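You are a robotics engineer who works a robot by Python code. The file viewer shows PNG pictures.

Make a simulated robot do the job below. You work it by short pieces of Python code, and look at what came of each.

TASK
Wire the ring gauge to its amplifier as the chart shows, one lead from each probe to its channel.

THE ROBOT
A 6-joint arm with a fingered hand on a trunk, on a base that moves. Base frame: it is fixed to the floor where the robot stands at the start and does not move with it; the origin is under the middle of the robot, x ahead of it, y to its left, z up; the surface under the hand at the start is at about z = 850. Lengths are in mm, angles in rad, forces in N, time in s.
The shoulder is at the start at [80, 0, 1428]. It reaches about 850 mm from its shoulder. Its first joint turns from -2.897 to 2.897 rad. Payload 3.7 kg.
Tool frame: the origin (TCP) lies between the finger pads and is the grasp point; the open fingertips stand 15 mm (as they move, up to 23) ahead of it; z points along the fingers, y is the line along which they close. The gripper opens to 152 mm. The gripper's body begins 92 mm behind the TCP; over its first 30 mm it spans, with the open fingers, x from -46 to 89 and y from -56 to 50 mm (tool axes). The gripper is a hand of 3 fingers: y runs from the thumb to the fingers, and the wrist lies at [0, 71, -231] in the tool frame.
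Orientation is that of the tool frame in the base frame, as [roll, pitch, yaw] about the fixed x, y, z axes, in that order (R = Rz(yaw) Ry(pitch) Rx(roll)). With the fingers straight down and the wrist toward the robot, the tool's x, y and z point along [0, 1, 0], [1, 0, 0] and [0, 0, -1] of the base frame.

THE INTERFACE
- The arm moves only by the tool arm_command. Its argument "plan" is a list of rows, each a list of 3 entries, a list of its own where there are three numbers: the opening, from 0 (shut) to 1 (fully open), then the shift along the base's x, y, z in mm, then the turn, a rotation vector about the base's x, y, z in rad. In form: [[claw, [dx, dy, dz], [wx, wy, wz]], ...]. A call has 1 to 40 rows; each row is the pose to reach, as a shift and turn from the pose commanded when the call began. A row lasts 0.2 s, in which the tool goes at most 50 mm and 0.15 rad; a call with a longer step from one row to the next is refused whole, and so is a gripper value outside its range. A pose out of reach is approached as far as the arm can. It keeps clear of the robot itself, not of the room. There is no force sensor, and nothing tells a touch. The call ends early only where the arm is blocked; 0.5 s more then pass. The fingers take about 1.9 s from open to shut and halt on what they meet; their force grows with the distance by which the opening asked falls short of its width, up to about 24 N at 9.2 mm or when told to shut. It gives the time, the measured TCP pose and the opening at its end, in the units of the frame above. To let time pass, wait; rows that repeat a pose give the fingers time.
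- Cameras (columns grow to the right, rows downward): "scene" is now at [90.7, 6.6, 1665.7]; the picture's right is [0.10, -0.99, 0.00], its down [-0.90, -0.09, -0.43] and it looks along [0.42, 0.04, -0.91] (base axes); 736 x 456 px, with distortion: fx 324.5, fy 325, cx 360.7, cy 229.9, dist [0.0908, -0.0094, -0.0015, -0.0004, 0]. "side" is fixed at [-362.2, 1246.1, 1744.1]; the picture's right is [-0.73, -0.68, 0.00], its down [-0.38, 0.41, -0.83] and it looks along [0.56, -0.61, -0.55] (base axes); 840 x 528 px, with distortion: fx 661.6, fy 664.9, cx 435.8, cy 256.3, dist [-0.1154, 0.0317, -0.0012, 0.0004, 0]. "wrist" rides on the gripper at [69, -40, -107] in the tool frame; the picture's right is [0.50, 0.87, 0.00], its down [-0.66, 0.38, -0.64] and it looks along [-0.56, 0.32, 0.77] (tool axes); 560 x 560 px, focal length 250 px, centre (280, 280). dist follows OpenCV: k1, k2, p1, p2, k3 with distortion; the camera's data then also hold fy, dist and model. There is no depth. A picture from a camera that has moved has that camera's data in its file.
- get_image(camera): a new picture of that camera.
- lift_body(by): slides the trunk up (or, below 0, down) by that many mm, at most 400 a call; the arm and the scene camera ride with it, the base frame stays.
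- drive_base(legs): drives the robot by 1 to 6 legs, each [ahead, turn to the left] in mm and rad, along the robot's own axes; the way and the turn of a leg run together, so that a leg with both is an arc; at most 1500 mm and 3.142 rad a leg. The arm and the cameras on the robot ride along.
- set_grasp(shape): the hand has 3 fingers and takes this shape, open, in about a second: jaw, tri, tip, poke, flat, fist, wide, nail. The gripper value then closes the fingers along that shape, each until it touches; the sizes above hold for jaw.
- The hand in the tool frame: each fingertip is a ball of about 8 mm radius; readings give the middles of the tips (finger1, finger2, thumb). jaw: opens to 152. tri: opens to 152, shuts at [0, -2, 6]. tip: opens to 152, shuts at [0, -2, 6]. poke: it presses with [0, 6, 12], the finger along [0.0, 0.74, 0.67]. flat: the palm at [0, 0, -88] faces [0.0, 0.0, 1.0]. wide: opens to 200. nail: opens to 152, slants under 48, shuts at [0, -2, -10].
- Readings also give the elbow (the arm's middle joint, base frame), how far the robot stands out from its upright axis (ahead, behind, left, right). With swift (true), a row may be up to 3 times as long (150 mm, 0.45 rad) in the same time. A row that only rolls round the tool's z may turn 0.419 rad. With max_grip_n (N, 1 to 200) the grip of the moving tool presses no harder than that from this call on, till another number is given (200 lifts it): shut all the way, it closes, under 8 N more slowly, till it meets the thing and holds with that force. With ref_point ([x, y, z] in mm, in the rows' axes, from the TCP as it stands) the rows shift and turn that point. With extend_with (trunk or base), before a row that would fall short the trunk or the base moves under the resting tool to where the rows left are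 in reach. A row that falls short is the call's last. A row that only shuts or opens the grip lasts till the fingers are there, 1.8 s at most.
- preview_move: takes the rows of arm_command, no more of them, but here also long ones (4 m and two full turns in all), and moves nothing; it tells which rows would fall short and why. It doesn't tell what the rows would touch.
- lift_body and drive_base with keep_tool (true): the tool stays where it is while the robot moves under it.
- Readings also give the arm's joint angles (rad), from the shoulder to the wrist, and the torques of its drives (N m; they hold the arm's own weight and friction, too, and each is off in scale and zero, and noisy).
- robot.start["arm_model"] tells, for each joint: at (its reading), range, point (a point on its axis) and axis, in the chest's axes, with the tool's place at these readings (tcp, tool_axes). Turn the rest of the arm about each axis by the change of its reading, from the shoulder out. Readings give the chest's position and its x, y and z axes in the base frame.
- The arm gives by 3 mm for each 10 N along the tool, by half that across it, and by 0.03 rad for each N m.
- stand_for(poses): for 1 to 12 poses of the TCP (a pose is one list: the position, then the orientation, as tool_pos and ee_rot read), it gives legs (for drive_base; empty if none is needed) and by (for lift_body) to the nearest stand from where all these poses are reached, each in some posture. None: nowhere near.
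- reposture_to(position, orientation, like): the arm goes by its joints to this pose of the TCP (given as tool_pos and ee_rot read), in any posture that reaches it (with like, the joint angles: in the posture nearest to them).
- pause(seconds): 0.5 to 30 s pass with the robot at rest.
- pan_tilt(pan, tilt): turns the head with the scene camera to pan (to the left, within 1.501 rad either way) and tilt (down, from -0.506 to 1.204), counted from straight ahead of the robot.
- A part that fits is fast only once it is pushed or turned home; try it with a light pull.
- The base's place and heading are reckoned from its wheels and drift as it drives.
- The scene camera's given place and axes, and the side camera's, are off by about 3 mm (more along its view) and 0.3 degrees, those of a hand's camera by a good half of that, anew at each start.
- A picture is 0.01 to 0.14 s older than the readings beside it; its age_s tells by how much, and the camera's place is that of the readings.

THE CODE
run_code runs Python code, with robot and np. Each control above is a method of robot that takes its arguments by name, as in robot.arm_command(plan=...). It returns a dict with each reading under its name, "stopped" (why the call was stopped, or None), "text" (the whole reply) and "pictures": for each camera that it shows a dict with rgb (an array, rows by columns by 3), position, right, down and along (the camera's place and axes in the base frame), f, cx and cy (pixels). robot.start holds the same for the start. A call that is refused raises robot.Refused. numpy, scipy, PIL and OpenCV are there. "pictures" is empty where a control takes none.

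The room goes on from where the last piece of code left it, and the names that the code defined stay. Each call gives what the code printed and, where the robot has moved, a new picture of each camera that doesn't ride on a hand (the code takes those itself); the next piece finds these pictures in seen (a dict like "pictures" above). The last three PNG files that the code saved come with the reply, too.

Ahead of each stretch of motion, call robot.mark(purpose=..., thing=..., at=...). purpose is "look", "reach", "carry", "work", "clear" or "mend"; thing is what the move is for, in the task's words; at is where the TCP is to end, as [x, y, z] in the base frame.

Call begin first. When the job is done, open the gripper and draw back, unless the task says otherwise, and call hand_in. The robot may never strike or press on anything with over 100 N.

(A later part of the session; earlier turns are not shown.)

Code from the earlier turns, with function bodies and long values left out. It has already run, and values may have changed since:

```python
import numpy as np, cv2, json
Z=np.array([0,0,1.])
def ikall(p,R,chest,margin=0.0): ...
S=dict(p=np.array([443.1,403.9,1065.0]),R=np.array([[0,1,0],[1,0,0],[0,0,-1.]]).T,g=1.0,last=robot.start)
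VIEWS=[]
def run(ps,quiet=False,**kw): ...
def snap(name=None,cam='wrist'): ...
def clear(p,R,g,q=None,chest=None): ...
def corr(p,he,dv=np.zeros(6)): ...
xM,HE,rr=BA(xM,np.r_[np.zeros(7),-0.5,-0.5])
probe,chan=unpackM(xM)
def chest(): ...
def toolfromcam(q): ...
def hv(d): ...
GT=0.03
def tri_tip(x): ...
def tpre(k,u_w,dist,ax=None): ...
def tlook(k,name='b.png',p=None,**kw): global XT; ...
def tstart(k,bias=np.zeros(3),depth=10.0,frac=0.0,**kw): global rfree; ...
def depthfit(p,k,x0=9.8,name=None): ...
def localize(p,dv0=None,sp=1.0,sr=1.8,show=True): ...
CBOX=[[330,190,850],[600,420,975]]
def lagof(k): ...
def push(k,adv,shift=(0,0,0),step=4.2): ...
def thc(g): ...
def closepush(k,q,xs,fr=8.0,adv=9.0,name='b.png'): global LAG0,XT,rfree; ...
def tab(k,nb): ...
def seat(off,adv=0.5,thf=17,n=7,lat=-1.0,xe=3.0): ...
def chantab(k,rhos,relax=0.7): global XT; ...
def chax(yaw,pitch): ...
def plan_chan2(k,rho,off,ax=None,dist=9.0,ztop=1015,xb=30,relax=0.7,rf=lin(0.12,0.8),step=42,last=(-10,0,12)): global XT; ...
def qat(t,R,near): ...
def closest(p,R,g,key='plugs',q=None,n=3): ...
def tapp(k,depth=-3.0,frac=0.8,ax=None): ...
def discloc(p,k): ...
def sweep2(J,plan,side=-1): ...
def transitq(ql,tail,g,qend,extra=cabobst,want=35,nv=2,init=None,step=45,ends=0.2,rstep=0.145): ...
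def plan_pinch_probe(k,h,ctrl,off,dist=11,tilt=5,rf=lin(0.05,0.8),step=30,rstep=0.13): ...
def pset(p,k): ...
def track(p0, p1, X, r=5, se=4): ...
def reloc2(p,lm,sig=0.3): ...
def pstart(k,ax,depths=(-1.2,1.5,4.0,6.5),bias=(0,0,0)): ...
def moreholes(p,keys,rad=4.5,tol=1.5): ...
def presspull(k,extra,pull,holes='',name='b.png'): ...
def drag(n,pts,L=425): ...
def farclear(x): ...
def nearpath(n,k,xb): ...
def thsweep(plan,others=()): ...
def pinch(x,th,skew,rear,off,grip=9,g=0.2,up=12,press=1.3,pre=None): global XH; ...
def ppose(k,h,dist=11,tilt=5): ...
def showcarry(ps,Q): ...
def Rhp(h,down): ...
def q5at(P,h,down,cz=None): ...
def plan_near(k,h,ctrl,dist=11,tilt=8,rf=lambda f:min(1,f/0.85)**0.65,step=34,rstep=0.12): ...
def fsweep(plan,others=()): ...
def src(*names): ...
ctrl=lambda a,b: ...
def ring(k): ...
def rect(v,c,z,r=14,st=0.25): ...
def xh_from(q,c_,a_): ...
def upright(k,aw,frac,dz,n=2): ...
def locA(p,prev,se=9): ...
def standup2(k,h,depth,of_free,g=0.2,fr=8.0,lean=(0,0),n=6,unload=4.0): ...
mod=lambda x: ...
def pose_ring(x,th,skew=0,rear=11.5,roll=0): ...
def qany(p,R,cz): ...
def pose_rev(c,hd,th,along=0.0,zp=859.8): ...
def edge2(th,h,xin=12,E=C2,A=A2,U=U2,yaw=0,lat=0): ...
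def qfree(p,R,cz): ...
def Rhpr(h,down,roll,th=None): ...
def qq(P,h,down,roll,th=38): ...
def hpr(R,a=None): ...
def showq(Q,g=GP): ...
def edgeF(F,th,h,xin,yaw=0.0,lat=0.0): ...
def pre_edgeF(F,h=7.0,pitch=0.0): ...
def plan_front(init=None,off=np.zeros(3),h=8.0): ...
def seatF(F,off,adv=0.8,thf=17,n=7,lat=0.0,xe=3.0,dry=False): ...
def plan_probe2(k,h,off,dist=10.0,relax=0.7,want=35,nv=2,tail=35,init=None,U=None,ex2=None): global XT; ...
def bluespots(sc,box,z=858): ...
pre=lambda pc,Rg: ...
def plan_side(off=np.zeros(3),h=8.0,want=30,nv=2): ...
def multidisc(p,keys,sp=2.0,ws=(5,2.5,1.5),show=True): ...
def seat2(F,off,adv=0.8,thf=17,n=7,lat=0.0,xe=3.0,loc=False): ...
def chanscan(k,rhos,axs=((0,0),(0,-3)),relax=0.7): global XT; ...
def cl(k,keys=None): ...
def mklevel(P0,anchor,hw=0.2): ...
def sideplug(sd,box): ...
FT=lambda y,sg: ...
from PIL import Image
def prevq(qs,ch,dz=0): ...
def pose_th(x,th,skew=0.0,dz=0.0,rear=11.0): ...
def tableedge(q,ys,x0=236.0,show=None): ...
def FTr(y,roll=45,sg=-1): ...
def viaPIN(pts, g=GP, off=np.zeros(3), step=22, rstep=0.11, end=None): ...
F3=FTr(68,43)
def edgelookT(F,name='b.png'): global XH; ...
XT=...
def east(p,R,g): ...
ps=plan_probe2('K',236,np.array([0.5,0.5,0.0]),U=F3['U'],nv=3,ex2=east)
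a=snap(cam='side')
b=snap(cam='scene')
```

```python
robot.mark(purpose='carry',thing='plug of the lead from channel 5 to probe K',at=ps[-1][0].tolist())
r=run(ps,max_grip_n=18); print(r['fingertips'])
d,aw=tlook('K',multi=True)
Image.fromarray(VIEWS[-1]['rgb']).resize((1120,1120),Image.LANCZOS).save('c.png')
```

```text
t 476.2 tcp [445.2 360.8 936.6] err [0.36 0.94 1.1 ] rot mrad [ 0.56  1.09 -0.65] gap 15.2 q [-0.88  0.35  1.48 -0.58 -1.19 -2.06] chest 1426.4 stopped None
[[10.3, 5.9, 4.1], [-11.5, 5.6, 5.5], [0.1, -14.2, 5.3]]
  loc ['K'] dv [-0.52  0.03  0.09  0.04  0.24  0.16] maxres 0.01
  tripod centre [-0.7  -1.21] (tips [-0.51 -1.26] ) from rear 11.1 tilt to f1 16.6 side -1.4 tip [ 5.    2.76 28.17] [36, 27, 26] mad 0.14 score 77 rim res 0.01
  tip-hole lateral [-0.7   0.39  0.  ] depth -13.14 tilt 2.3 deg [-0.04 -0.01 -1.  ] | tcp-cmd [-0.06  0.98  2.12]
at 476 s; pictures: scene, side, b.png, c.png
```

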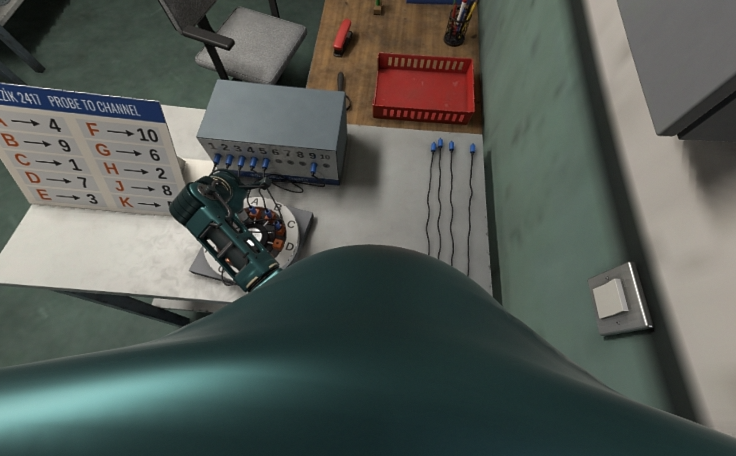

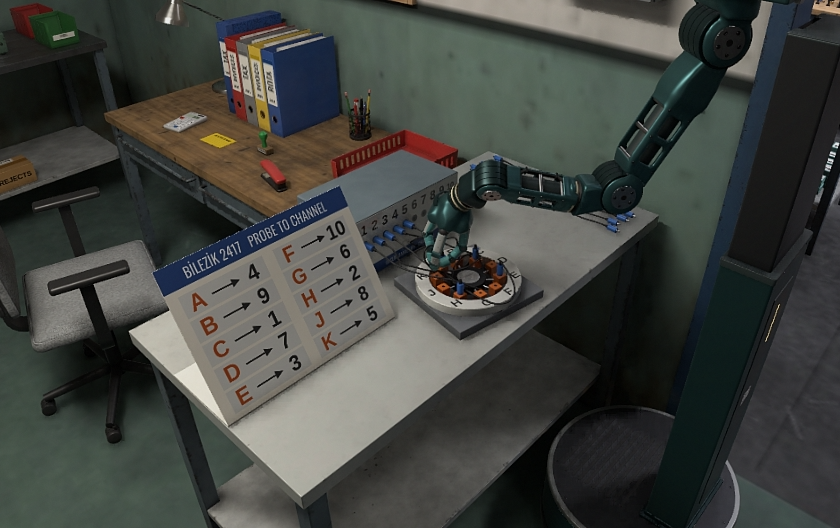

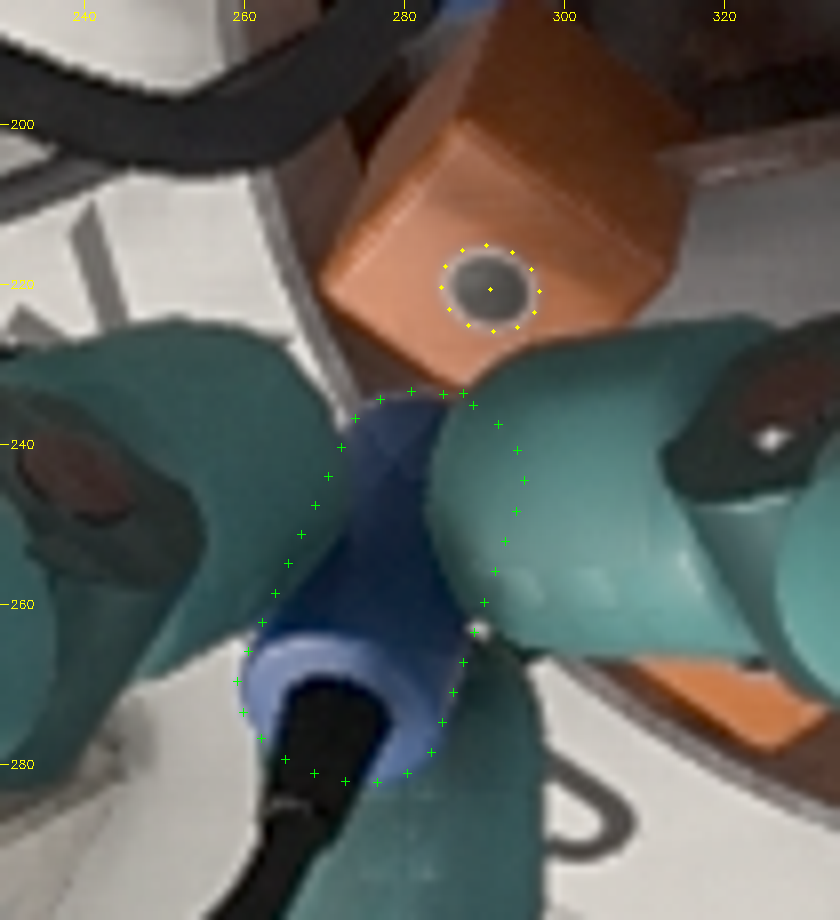

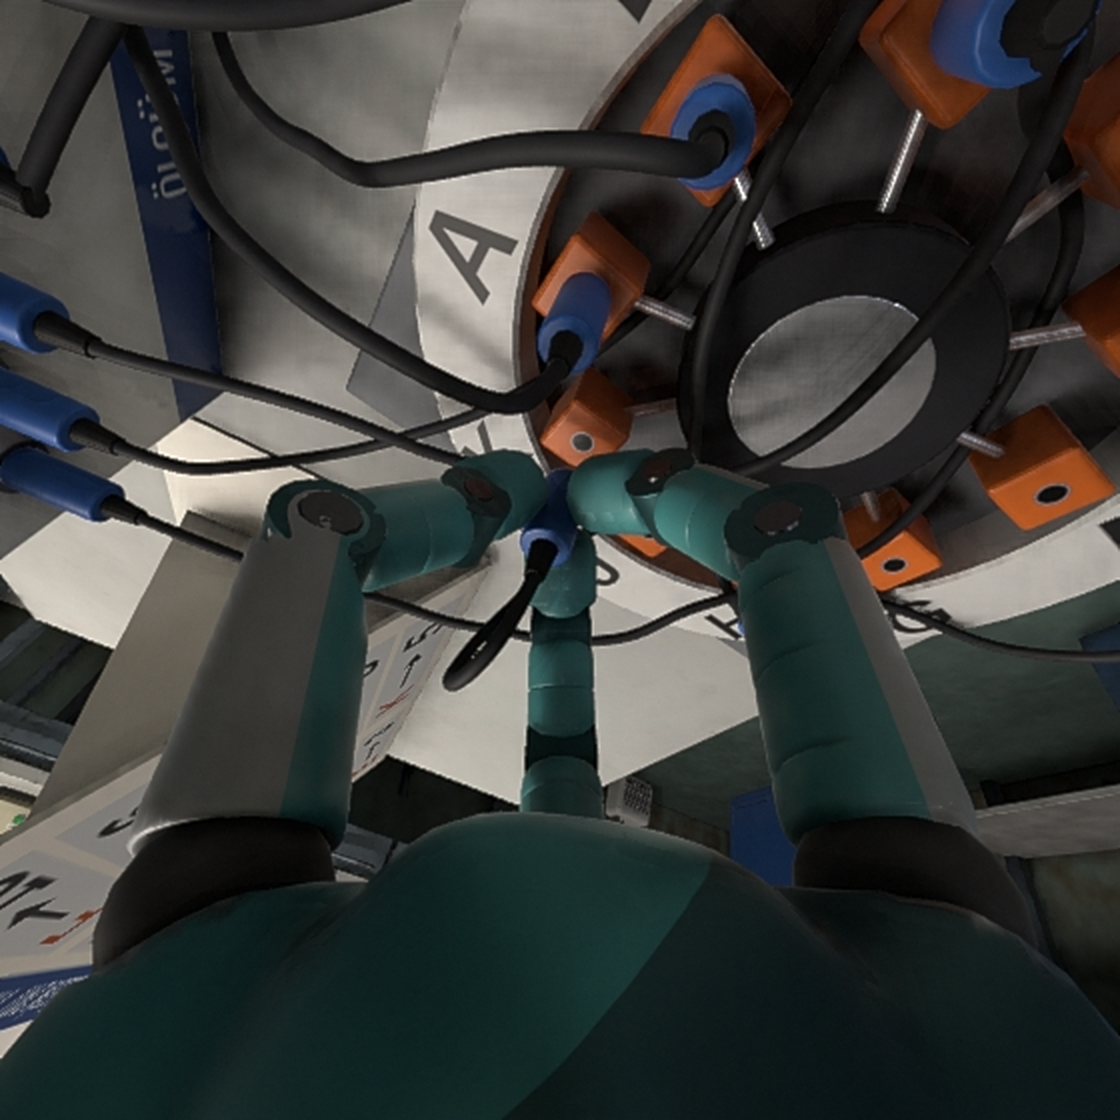

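```python
robot.mark(purpose='carry',thing='plug of the lead from channel 5 to probe K',at=(S['p']-Z*10).tolist())
d,aw=tapp('K',-3,0.7)
```

```text
t 477.1 tcp [444.8 358.8 925.8] err [-0.01 -0.38  0.49] rot mrad [-2.61  2.09  0.73] gap 15.2 q [-0.89  0.33  1.46 -0.61 -1.14 -2.03] chest 1426.4 stopped None
  loc ['F', 'J'] dv [-0.76  0.25  0.5   0.2   0.48  0.1 ] maxres 0.01
  tripod centre [-0.53 -1.19] (tips [-0.51 -1.26] ) from rear 11.3 tilt to f1 17.1 side -1.3 tip [ 5.33  2.8  27.96] [30, 29, 23] mad 0.15 score 70 rim res 0.11
  tip-hole lateral [-0.75 -1.22  0.  ] depth -1.28 tilt 1.4 deg [-0.02 -0.02 -1.  ] | tcp-cmd [-0.61  0.22  0.29]
at 477 s; pictures: scene, side, b.png
```

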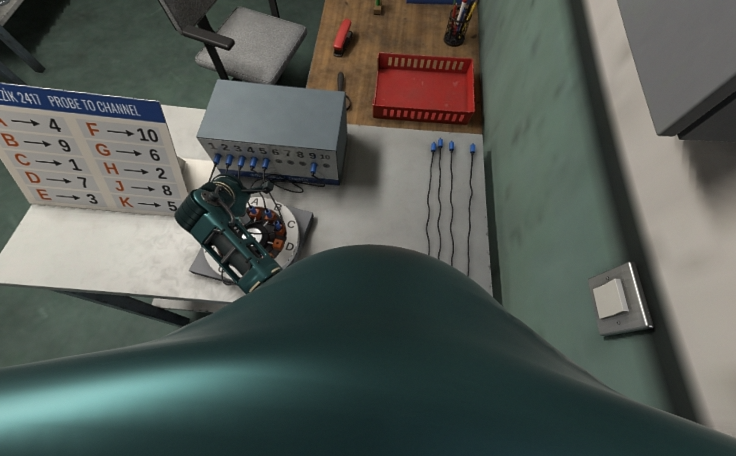

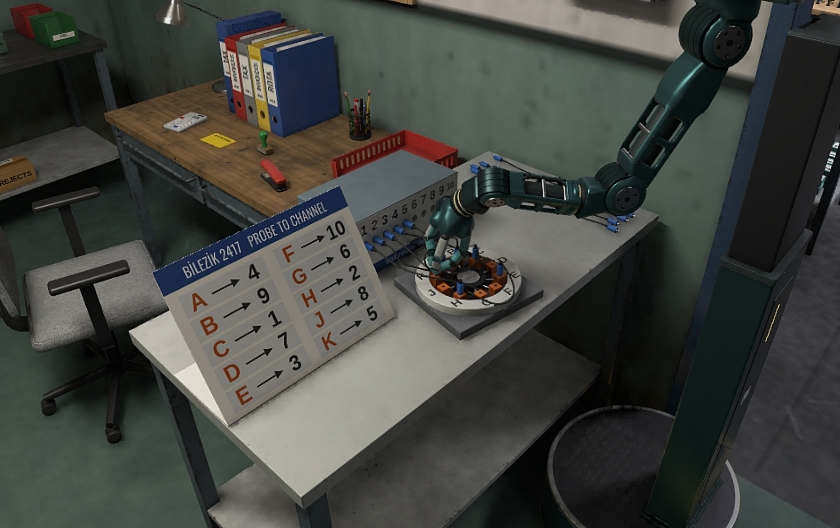

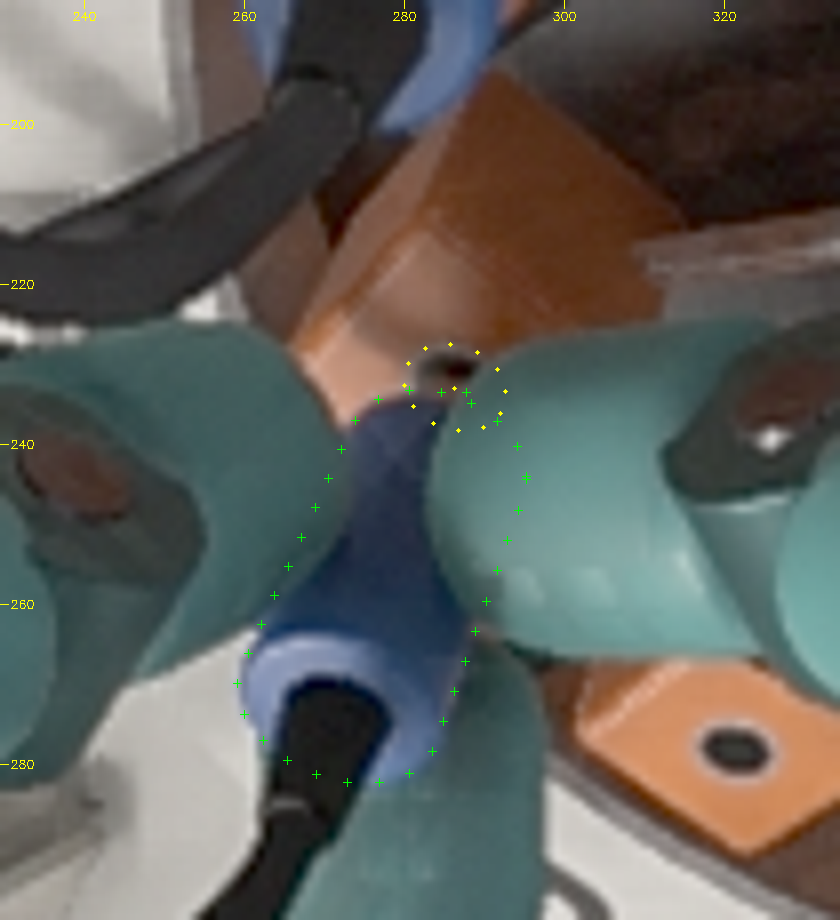

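```python
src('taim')
LAG0=lagof('K'); d,aw=tstart('K',depth=9,multi=True)
```

```text
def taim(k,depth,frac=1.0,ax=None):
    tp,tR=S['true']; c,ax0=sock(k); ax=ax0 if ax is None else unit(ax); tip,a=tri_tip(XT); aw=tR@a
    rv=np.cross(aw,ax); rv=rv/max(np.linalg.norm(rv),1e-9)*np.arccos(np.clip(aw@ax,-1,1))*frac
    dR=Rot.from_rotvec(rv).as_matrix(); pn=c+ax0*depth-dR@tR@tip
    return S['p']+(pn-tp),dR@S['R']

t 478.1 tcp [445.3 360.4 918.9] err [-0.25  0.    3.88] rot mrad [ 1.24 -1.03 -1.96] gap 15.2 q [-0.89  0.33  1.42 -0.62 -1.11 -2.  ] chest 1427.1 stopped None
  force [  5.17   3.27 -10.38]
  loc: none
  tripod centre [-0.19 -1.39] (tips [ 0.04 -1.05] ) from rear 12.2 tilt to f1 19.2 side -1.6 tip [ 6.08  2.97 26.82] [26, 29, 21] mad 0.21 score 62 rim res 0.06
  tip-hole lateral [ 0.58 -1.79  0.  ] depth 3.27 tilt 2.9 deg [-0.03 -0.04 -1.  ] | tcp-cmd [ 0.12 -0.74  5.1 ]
at 478 s; pictures: scene, side, b.png
```

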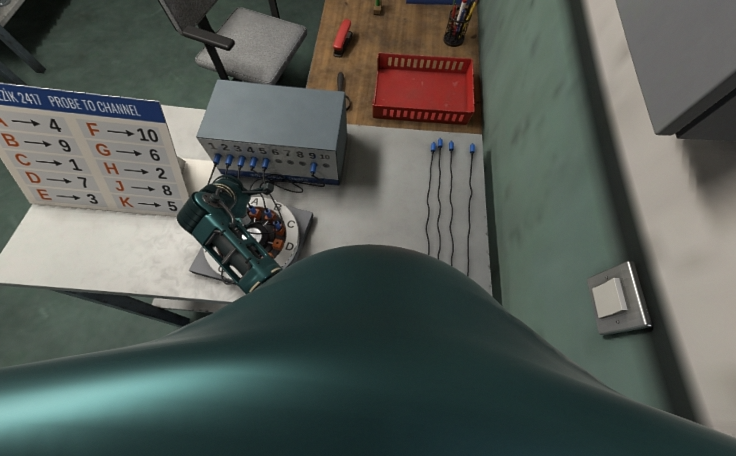

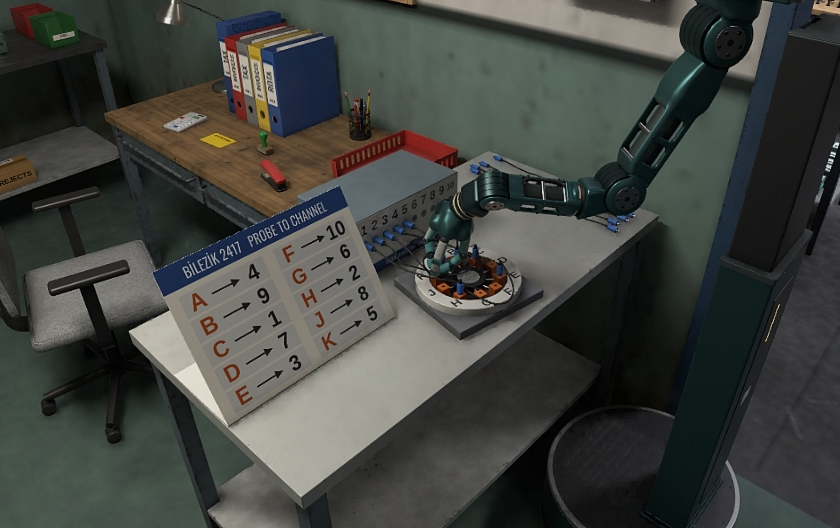

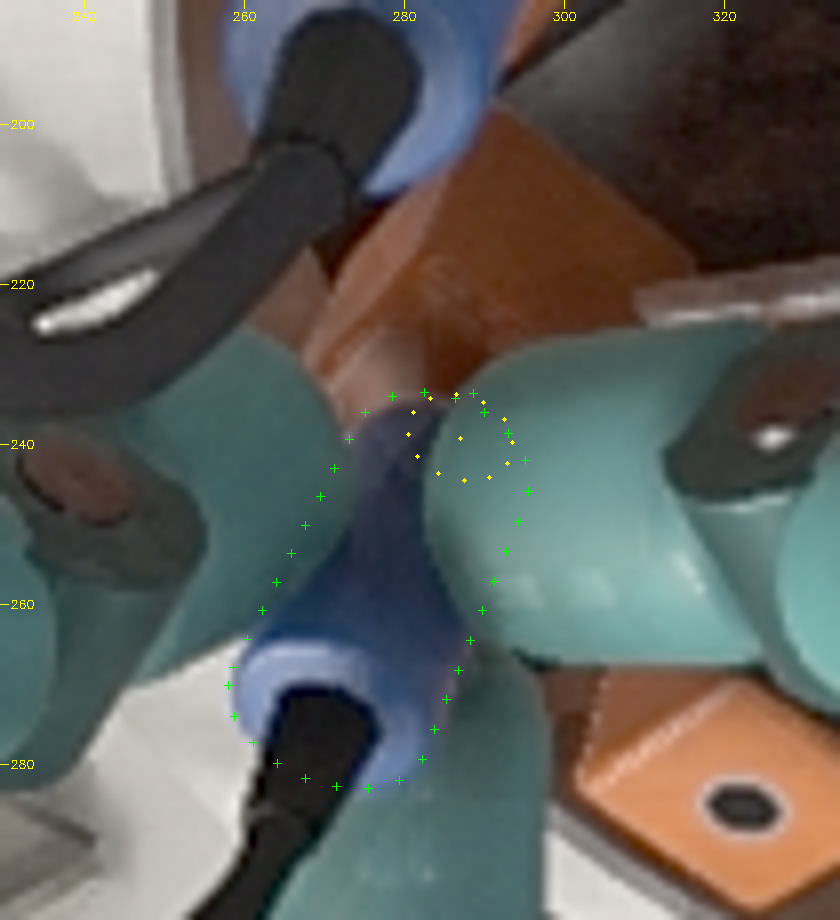

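```python
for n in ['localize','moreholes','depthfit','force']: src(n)
p=VIEWS[-1]
try:
    moreholes(p,'JFGD',tol=3.5)
except Exception as e: print(e)
d,aw=tlook('K',p=p,multi=True) if False else (None,None)
try: depthfit(p,'K',x0=4.5)
except Exception as e: print(e)
```

```text
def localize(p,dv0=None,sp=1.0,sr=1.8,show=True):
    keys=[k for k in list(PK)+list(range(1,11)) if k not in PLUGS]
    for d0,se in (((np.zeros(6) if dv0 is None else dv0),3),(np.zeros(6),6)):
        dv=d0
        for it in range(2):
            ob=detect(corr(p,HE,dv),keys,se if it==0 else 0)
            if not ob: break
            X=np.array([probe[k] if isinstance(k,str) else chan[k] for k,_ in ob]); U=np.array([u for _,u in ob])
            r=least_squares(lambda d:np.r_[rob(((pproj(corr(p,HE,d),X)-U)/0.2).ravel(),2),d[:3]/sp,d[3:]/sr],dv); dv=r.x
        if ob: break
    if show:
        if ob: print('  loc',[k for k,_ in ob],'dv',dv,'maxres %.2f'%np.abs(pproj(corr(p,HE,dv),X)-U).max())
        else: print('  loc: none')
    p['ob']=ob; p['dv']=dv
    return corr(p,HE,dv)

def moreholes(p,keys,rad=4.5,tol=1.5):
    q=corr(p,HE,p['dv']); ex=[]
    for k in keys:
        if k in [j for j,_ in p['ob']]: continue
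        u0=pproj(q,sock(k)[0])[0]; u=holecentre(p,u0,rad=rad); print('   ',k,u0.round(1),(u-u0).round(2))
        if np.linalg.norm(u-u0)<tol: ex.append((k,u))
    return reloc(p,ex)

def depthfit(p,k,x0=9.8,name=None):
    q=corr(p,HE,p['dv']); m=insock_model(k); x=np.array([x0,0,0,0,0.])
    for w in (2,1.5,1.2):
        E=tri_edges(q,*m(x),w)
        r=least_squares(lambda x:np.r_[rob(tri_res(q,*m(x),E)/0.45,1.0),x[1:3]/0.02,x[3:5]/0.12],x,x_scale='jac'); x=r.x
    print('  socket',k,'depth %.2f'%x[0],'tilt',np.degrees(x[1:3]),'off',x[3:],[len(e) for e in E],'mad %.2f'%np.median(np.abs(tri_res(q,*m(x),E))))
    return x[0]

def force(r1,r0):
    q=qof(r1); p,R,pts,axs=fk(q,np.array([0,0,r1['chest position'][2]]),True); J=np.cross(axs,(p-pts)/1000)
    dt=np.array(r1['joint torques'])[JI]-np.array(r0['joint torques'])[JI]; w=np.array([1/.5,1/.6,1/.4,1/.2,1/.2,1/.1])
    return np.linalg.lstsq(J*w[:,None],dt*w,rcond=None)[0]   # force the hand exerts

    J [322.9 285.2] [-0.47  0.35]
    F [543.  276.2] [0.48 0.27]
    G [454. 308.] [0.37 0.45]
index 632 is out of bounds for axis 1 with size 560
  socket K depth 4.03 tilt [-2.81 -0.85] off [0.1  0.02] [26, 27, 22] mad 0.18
at 478 s; pictures: none, as the robot has not moved
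```

```python
d,aw=push('K',6.5,shift=(-0.8,-0.7,0))
```

```text
t 479.0 tcp [445.5 360.6 915.1] err [0.75 0.9  6.58] rot mrad [ 4.9  -8.02 -1.59] gap 15.6 q [-0.89  0.33  1.41 -0.63 -1.1  -1.99] chest 1425.7 stopped None
  force [  5.1    4.01 -15.51] lag 6.6
  loc ['J'] dv [ 0.39 -0.11 -0.3  -0.15 -0.19 -0.13] maxres 0.01
  tripod centre [-0.01 -1.05] (tips [ 0.04 -1.05] ) from rear 12.9 tilt to f1 18.3 side -2.2 tip [ 5.63  3.21 26.23] [31, 31, 19] mad 0.18 score 68 rim res 0.06
  tip-hole lateral [-0.91 -0.24  0.  ] depth 7.16 tilt 1.9 deg [-0.03 -0.01 -1.  ] | tcp-cmd [-0.37  1.05  7.07]
  socket K depth 7.29 tilt [-0.35 -0.5 ] off [-0.02  0.01] [32, 25, 20] mad 0.17
at 479 s; pictures: scene, side, b.png
```

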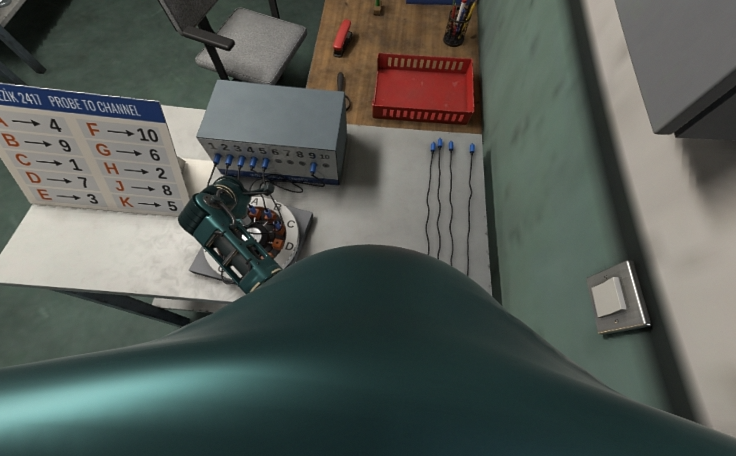

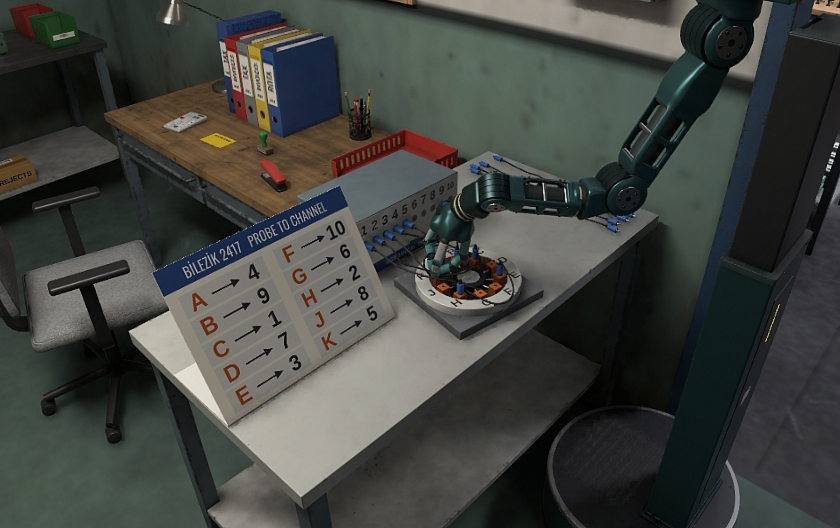

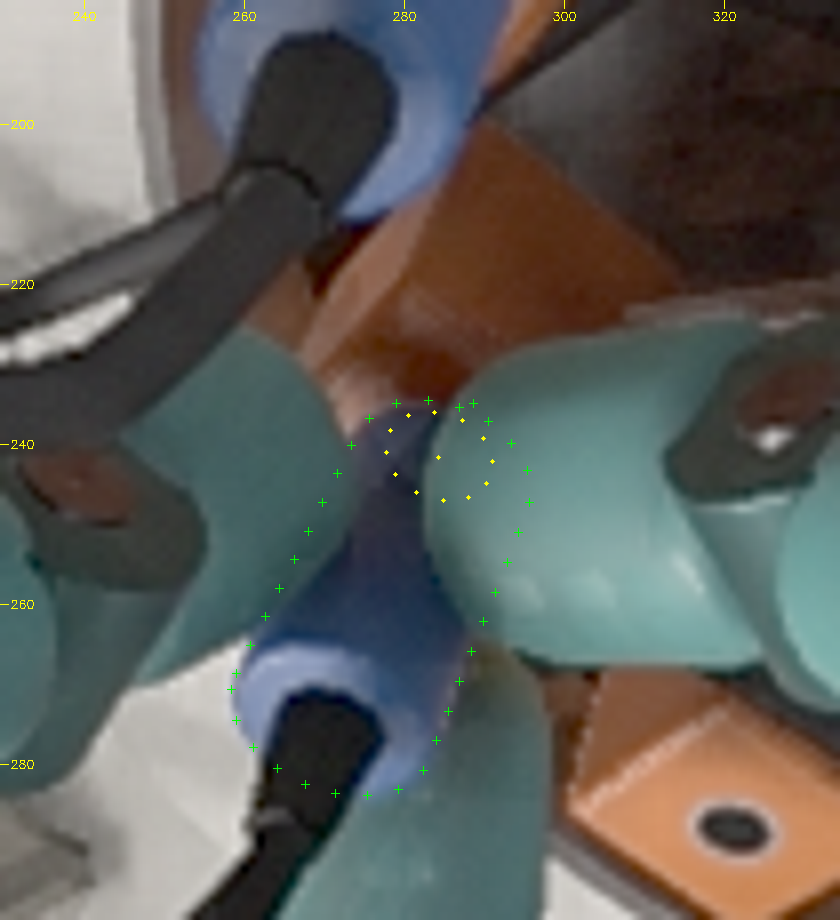

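```python
d,aw=push('K',3.0,shift=(0,0,0))
Image.fromarray(VIEWS[-1]['rgb']).resize((1120,1120),Image.LANCZOS).save('c.png')
```

```text
t 479.5 tcp [444.8 358.6 915. ] err [ 0.05 -1.1   9.48] rot mrad [11.94 -7.38 -0.38] gap 15.7 q [-0.89  0.32  1.41 -0.62 -1.09 -1.99] chest 1425.7 stopped None
  force [  7.55   4.74 -21.42] lag 9.5
  loc: none
  tripod centre [-0.37 -1.21] (tips [-0.3  -1.24] ) from rear 12.6 tilt to f1 17.6 side -1.8 tip [ 5.21  2.86 26.59] [33, 31, 21] mad 0.20 score 68 rim res 0.07
  tip-hole lateral [ 0.32 -0.23  0.  ] depth 6.35 tilt 1.0 deg [-0.02 -0.   -1.  ] | tcp-cmd [ 0.44  0.43 11.06]
  socket K depth 6.44 tilt [-1.73  0.11] off [0.05 0.01] [30, 28, 19] mad 0.22
at 479 s; pictures: scene, side, b.png, c.png
```

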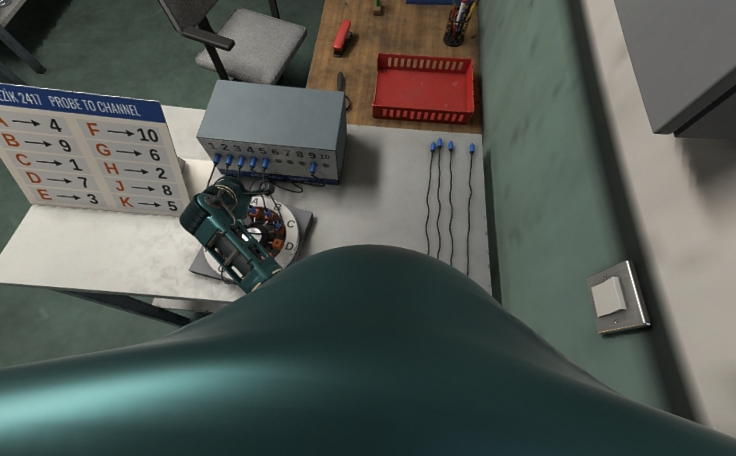

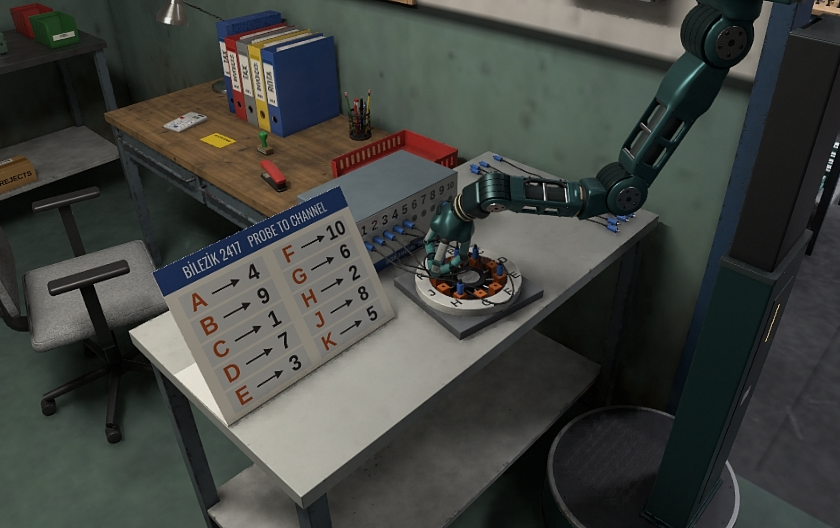

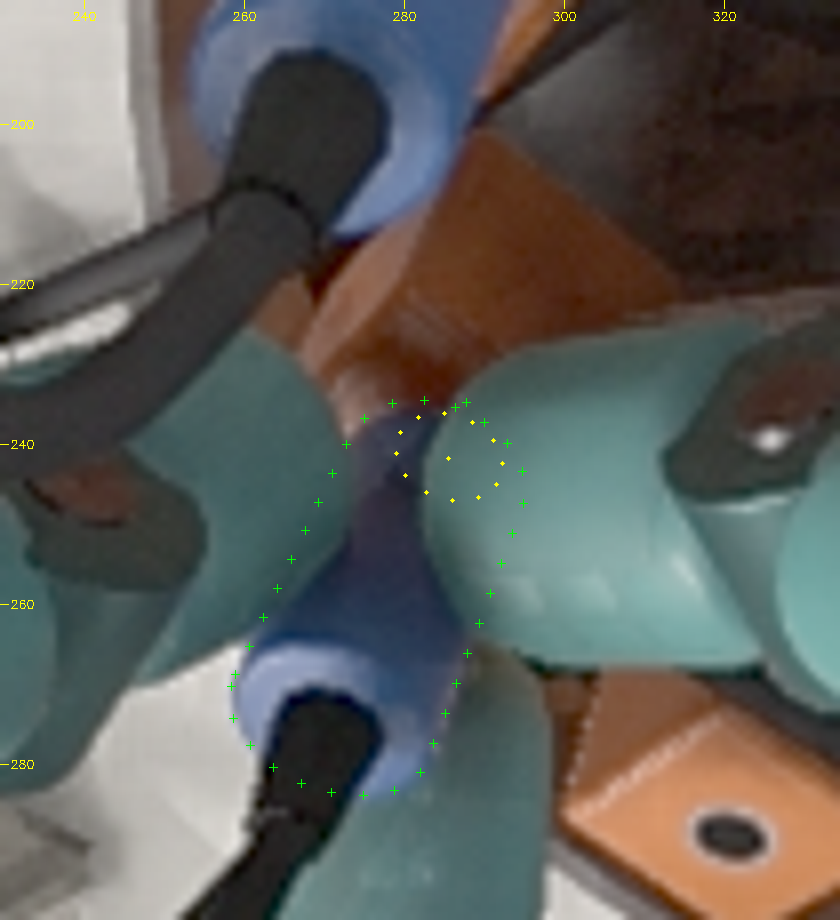

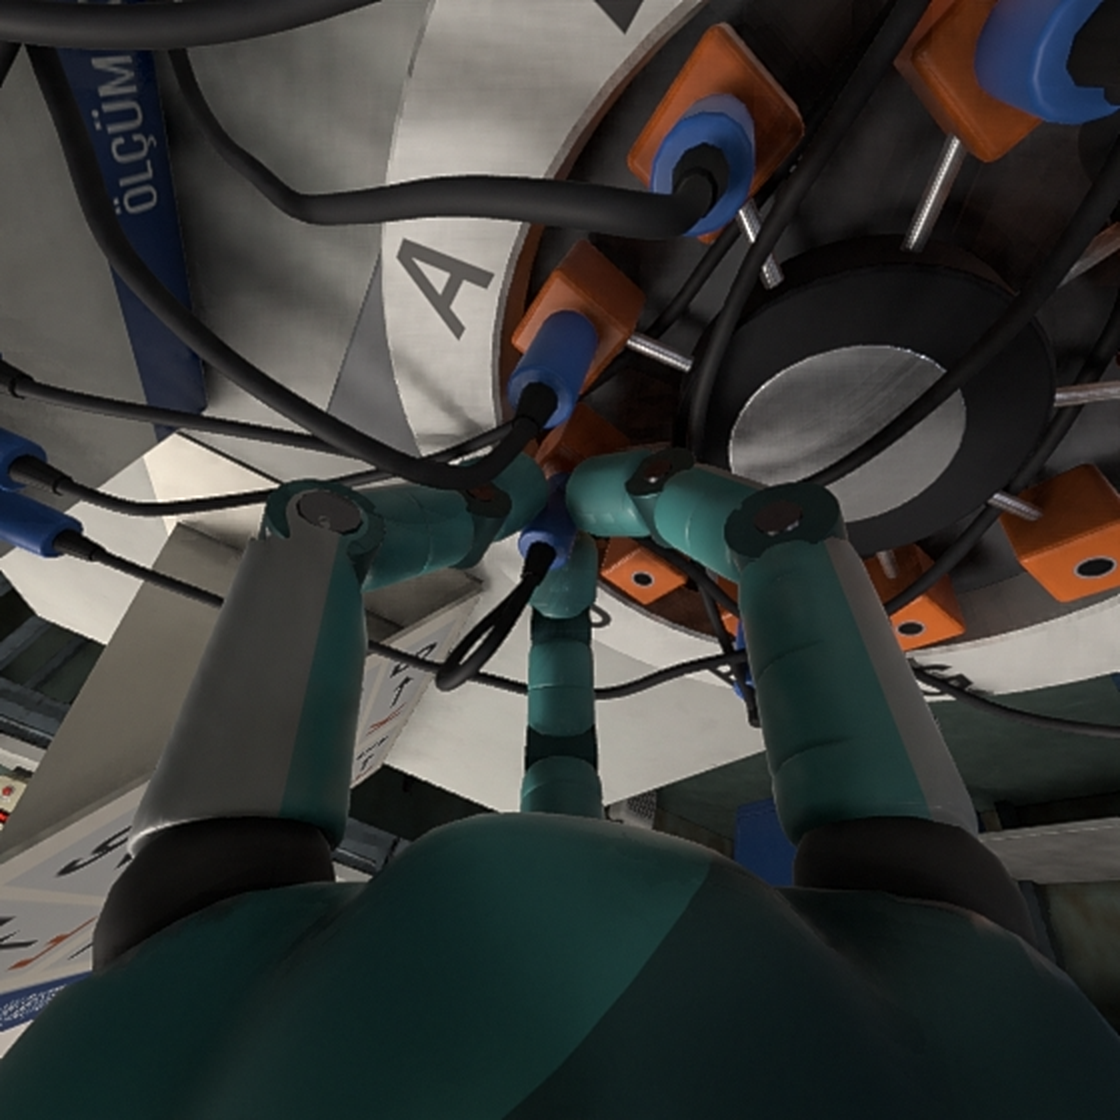

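```python
p=VIEWS[-1]
try: moreholes(p,'JG',tol=3.5)
except Exception as e: print(e)
depthfit(p,'K',x0=6.5)
q=corr(p,HE,p['dv']); tp,tR=toolfromcam(q); print(probe['K'],[ (tp+tR@np.array(f)-probe['K']).round(1) for f in S['last']['fingertips']])
a=snap(cam='side'); Image.fromarray(a['rgb'][225:305,400:510]).resize((1320,960),Image.LANCZOS).save('a.png')
im=np.clip((p['rgb'][200:380,190:390].astype(float)/255)**0.6*255,0,255).astype(np.uint8); Image.fromarray(im).resize((1200,1080),Image.LANCZOS).save('b.png')
```

```text
J [322.2 288.1] [-1.31  1.09]
    G [455.8 312.7] [-0.19  1.13]
  reloc [-0.79  0.18 -1.43 -0.64  0.37 -0.5 ] 0.11398510257652106
  socket K depth 7.87 tilt [-0.39  0.12] off [0.   0.01] [33, 28, 19] mad 0.20
[446.55 361.73 895.77] [array([-6.7, -9.7, 13.8]), array([-6.8,  9. , 17.1]), array([11.2, -1.7, 16.7])]
at 479 s; pictures: a.png, b.png
```

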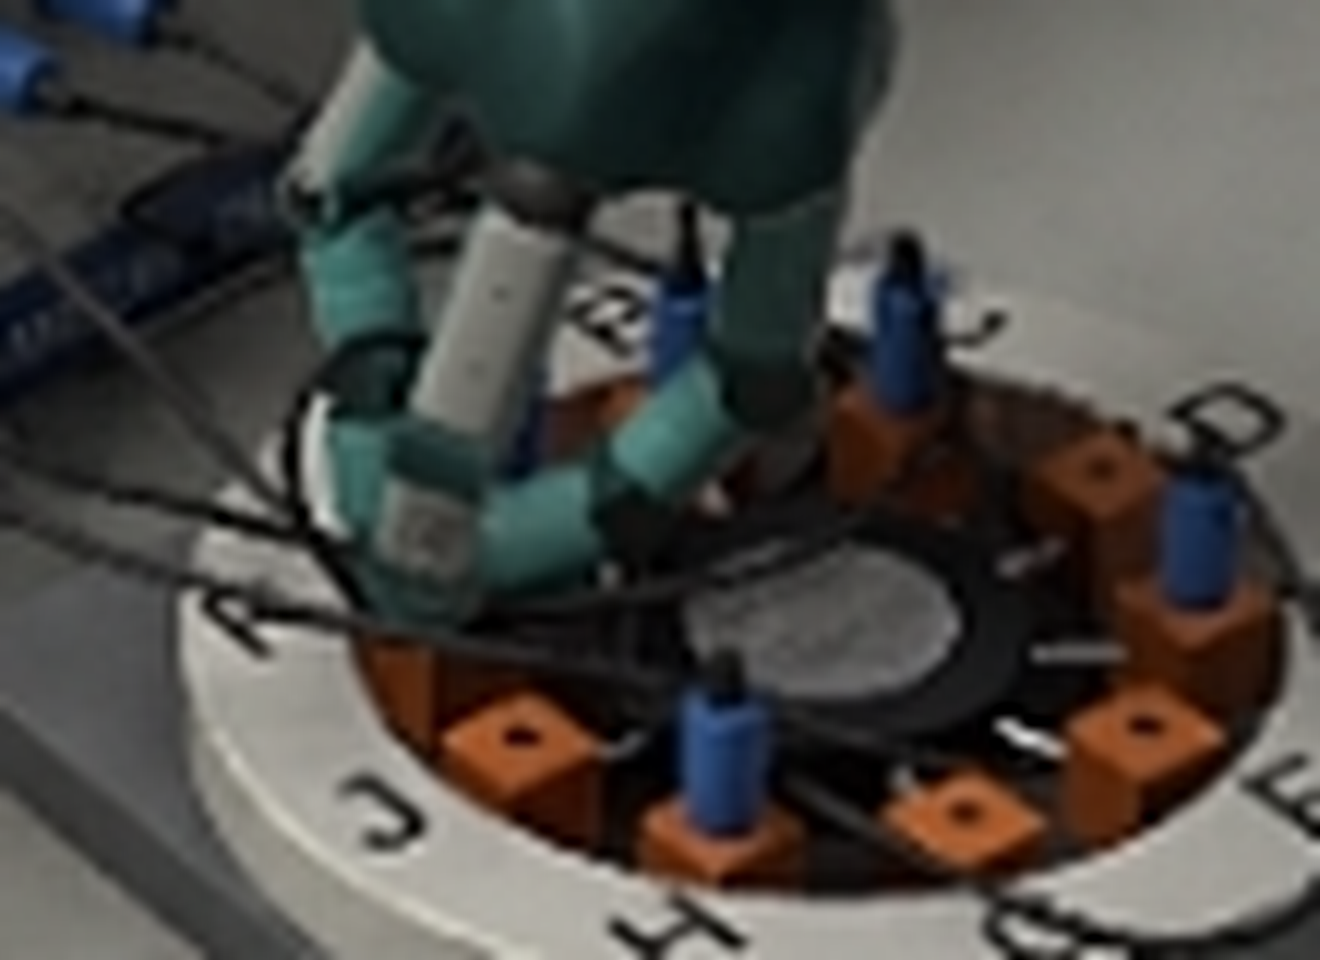

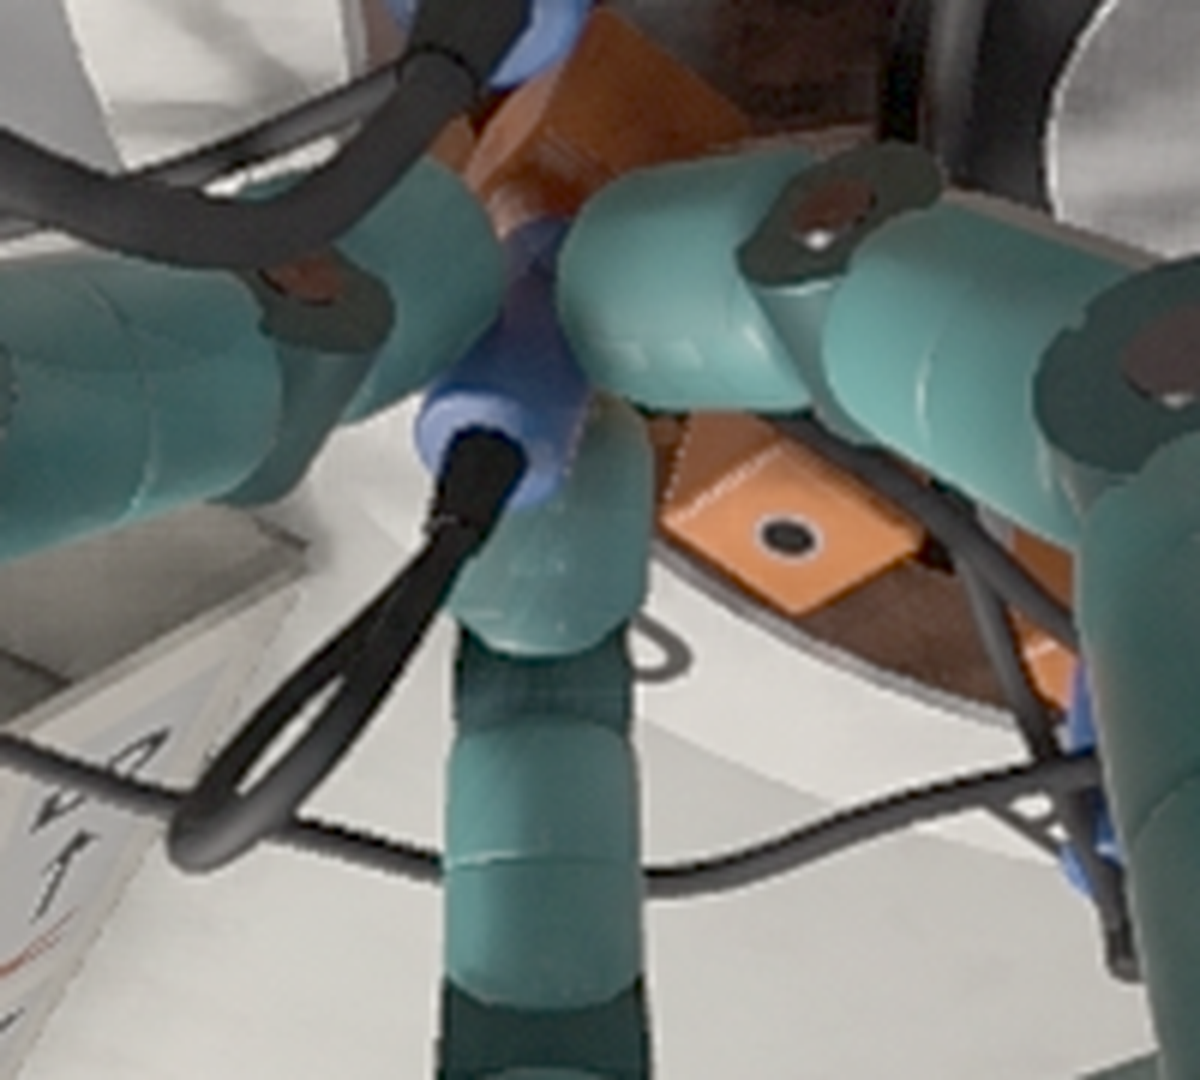

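```python
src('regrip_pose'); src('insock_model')
p0=np.array(S['last']['tool_pos'])-[0,-0.2,0.5]; R=S['R']; z=R[:,2]
ps=[(p0+[0,0.5,-2],R,GT),(p0+[0,0.5,0],R,0.11),(p0+[0,0.5,1],R,0.2),(p0+[0,0.5,7],R,0.2)]
robot.mark(purpose='mend',thing='take the plug in probe K higher up, clear of the cord',at=ps[-1][0].tolist())
r=run(ps,max_grip_n=8)
p=snap(); localize(p)
try: moreholes(p,'JG',tol=3.5)
except Exception as e: print(e)
depthfit(p,'K',x0=8)
im=np.clip((p['rgb'][180:360,190:390].astype(float)/255)**0.6*255,0,255).astype(np.uint8); Image.fromarray(im).resize((1200,1080),Image.LANCZOS).save('b.png')
a=snap(cam='side'); Image.fromarray(a['rgb'][225:305,400:510]).resize((1320,960),Image.LANCZOS).save('a.png')
```

```text
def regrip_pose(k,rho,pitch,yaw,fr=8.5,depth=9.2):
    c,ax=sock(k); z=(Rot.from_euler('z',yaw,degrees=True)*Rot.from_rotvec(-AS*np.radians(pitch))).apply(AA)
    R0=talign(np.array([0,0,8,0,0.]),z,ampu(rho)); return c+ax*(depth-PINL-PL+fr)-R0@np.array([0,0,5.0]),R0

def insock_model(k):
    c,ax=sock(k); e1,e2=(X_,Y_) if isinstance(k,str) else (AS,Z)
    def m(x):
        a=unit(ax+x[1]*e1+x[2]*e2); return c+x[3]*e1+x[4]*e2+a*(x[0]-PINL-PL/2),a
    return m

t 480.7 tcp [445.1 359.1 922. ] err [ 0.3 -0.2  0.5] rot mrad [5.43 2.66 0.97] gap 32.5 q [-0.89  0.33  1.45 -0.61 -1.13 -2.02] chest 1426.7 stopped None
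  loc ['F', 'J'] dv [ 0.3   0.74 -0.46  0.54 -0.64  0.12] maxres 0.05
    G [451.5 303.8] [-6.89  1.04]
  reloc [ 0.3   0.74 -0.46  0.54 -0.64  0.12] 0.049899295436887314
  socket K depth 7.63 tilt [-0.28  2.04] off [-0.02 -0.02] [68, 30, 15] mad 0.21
at 481 s; pictures: scene, side, b.png, a.png
```

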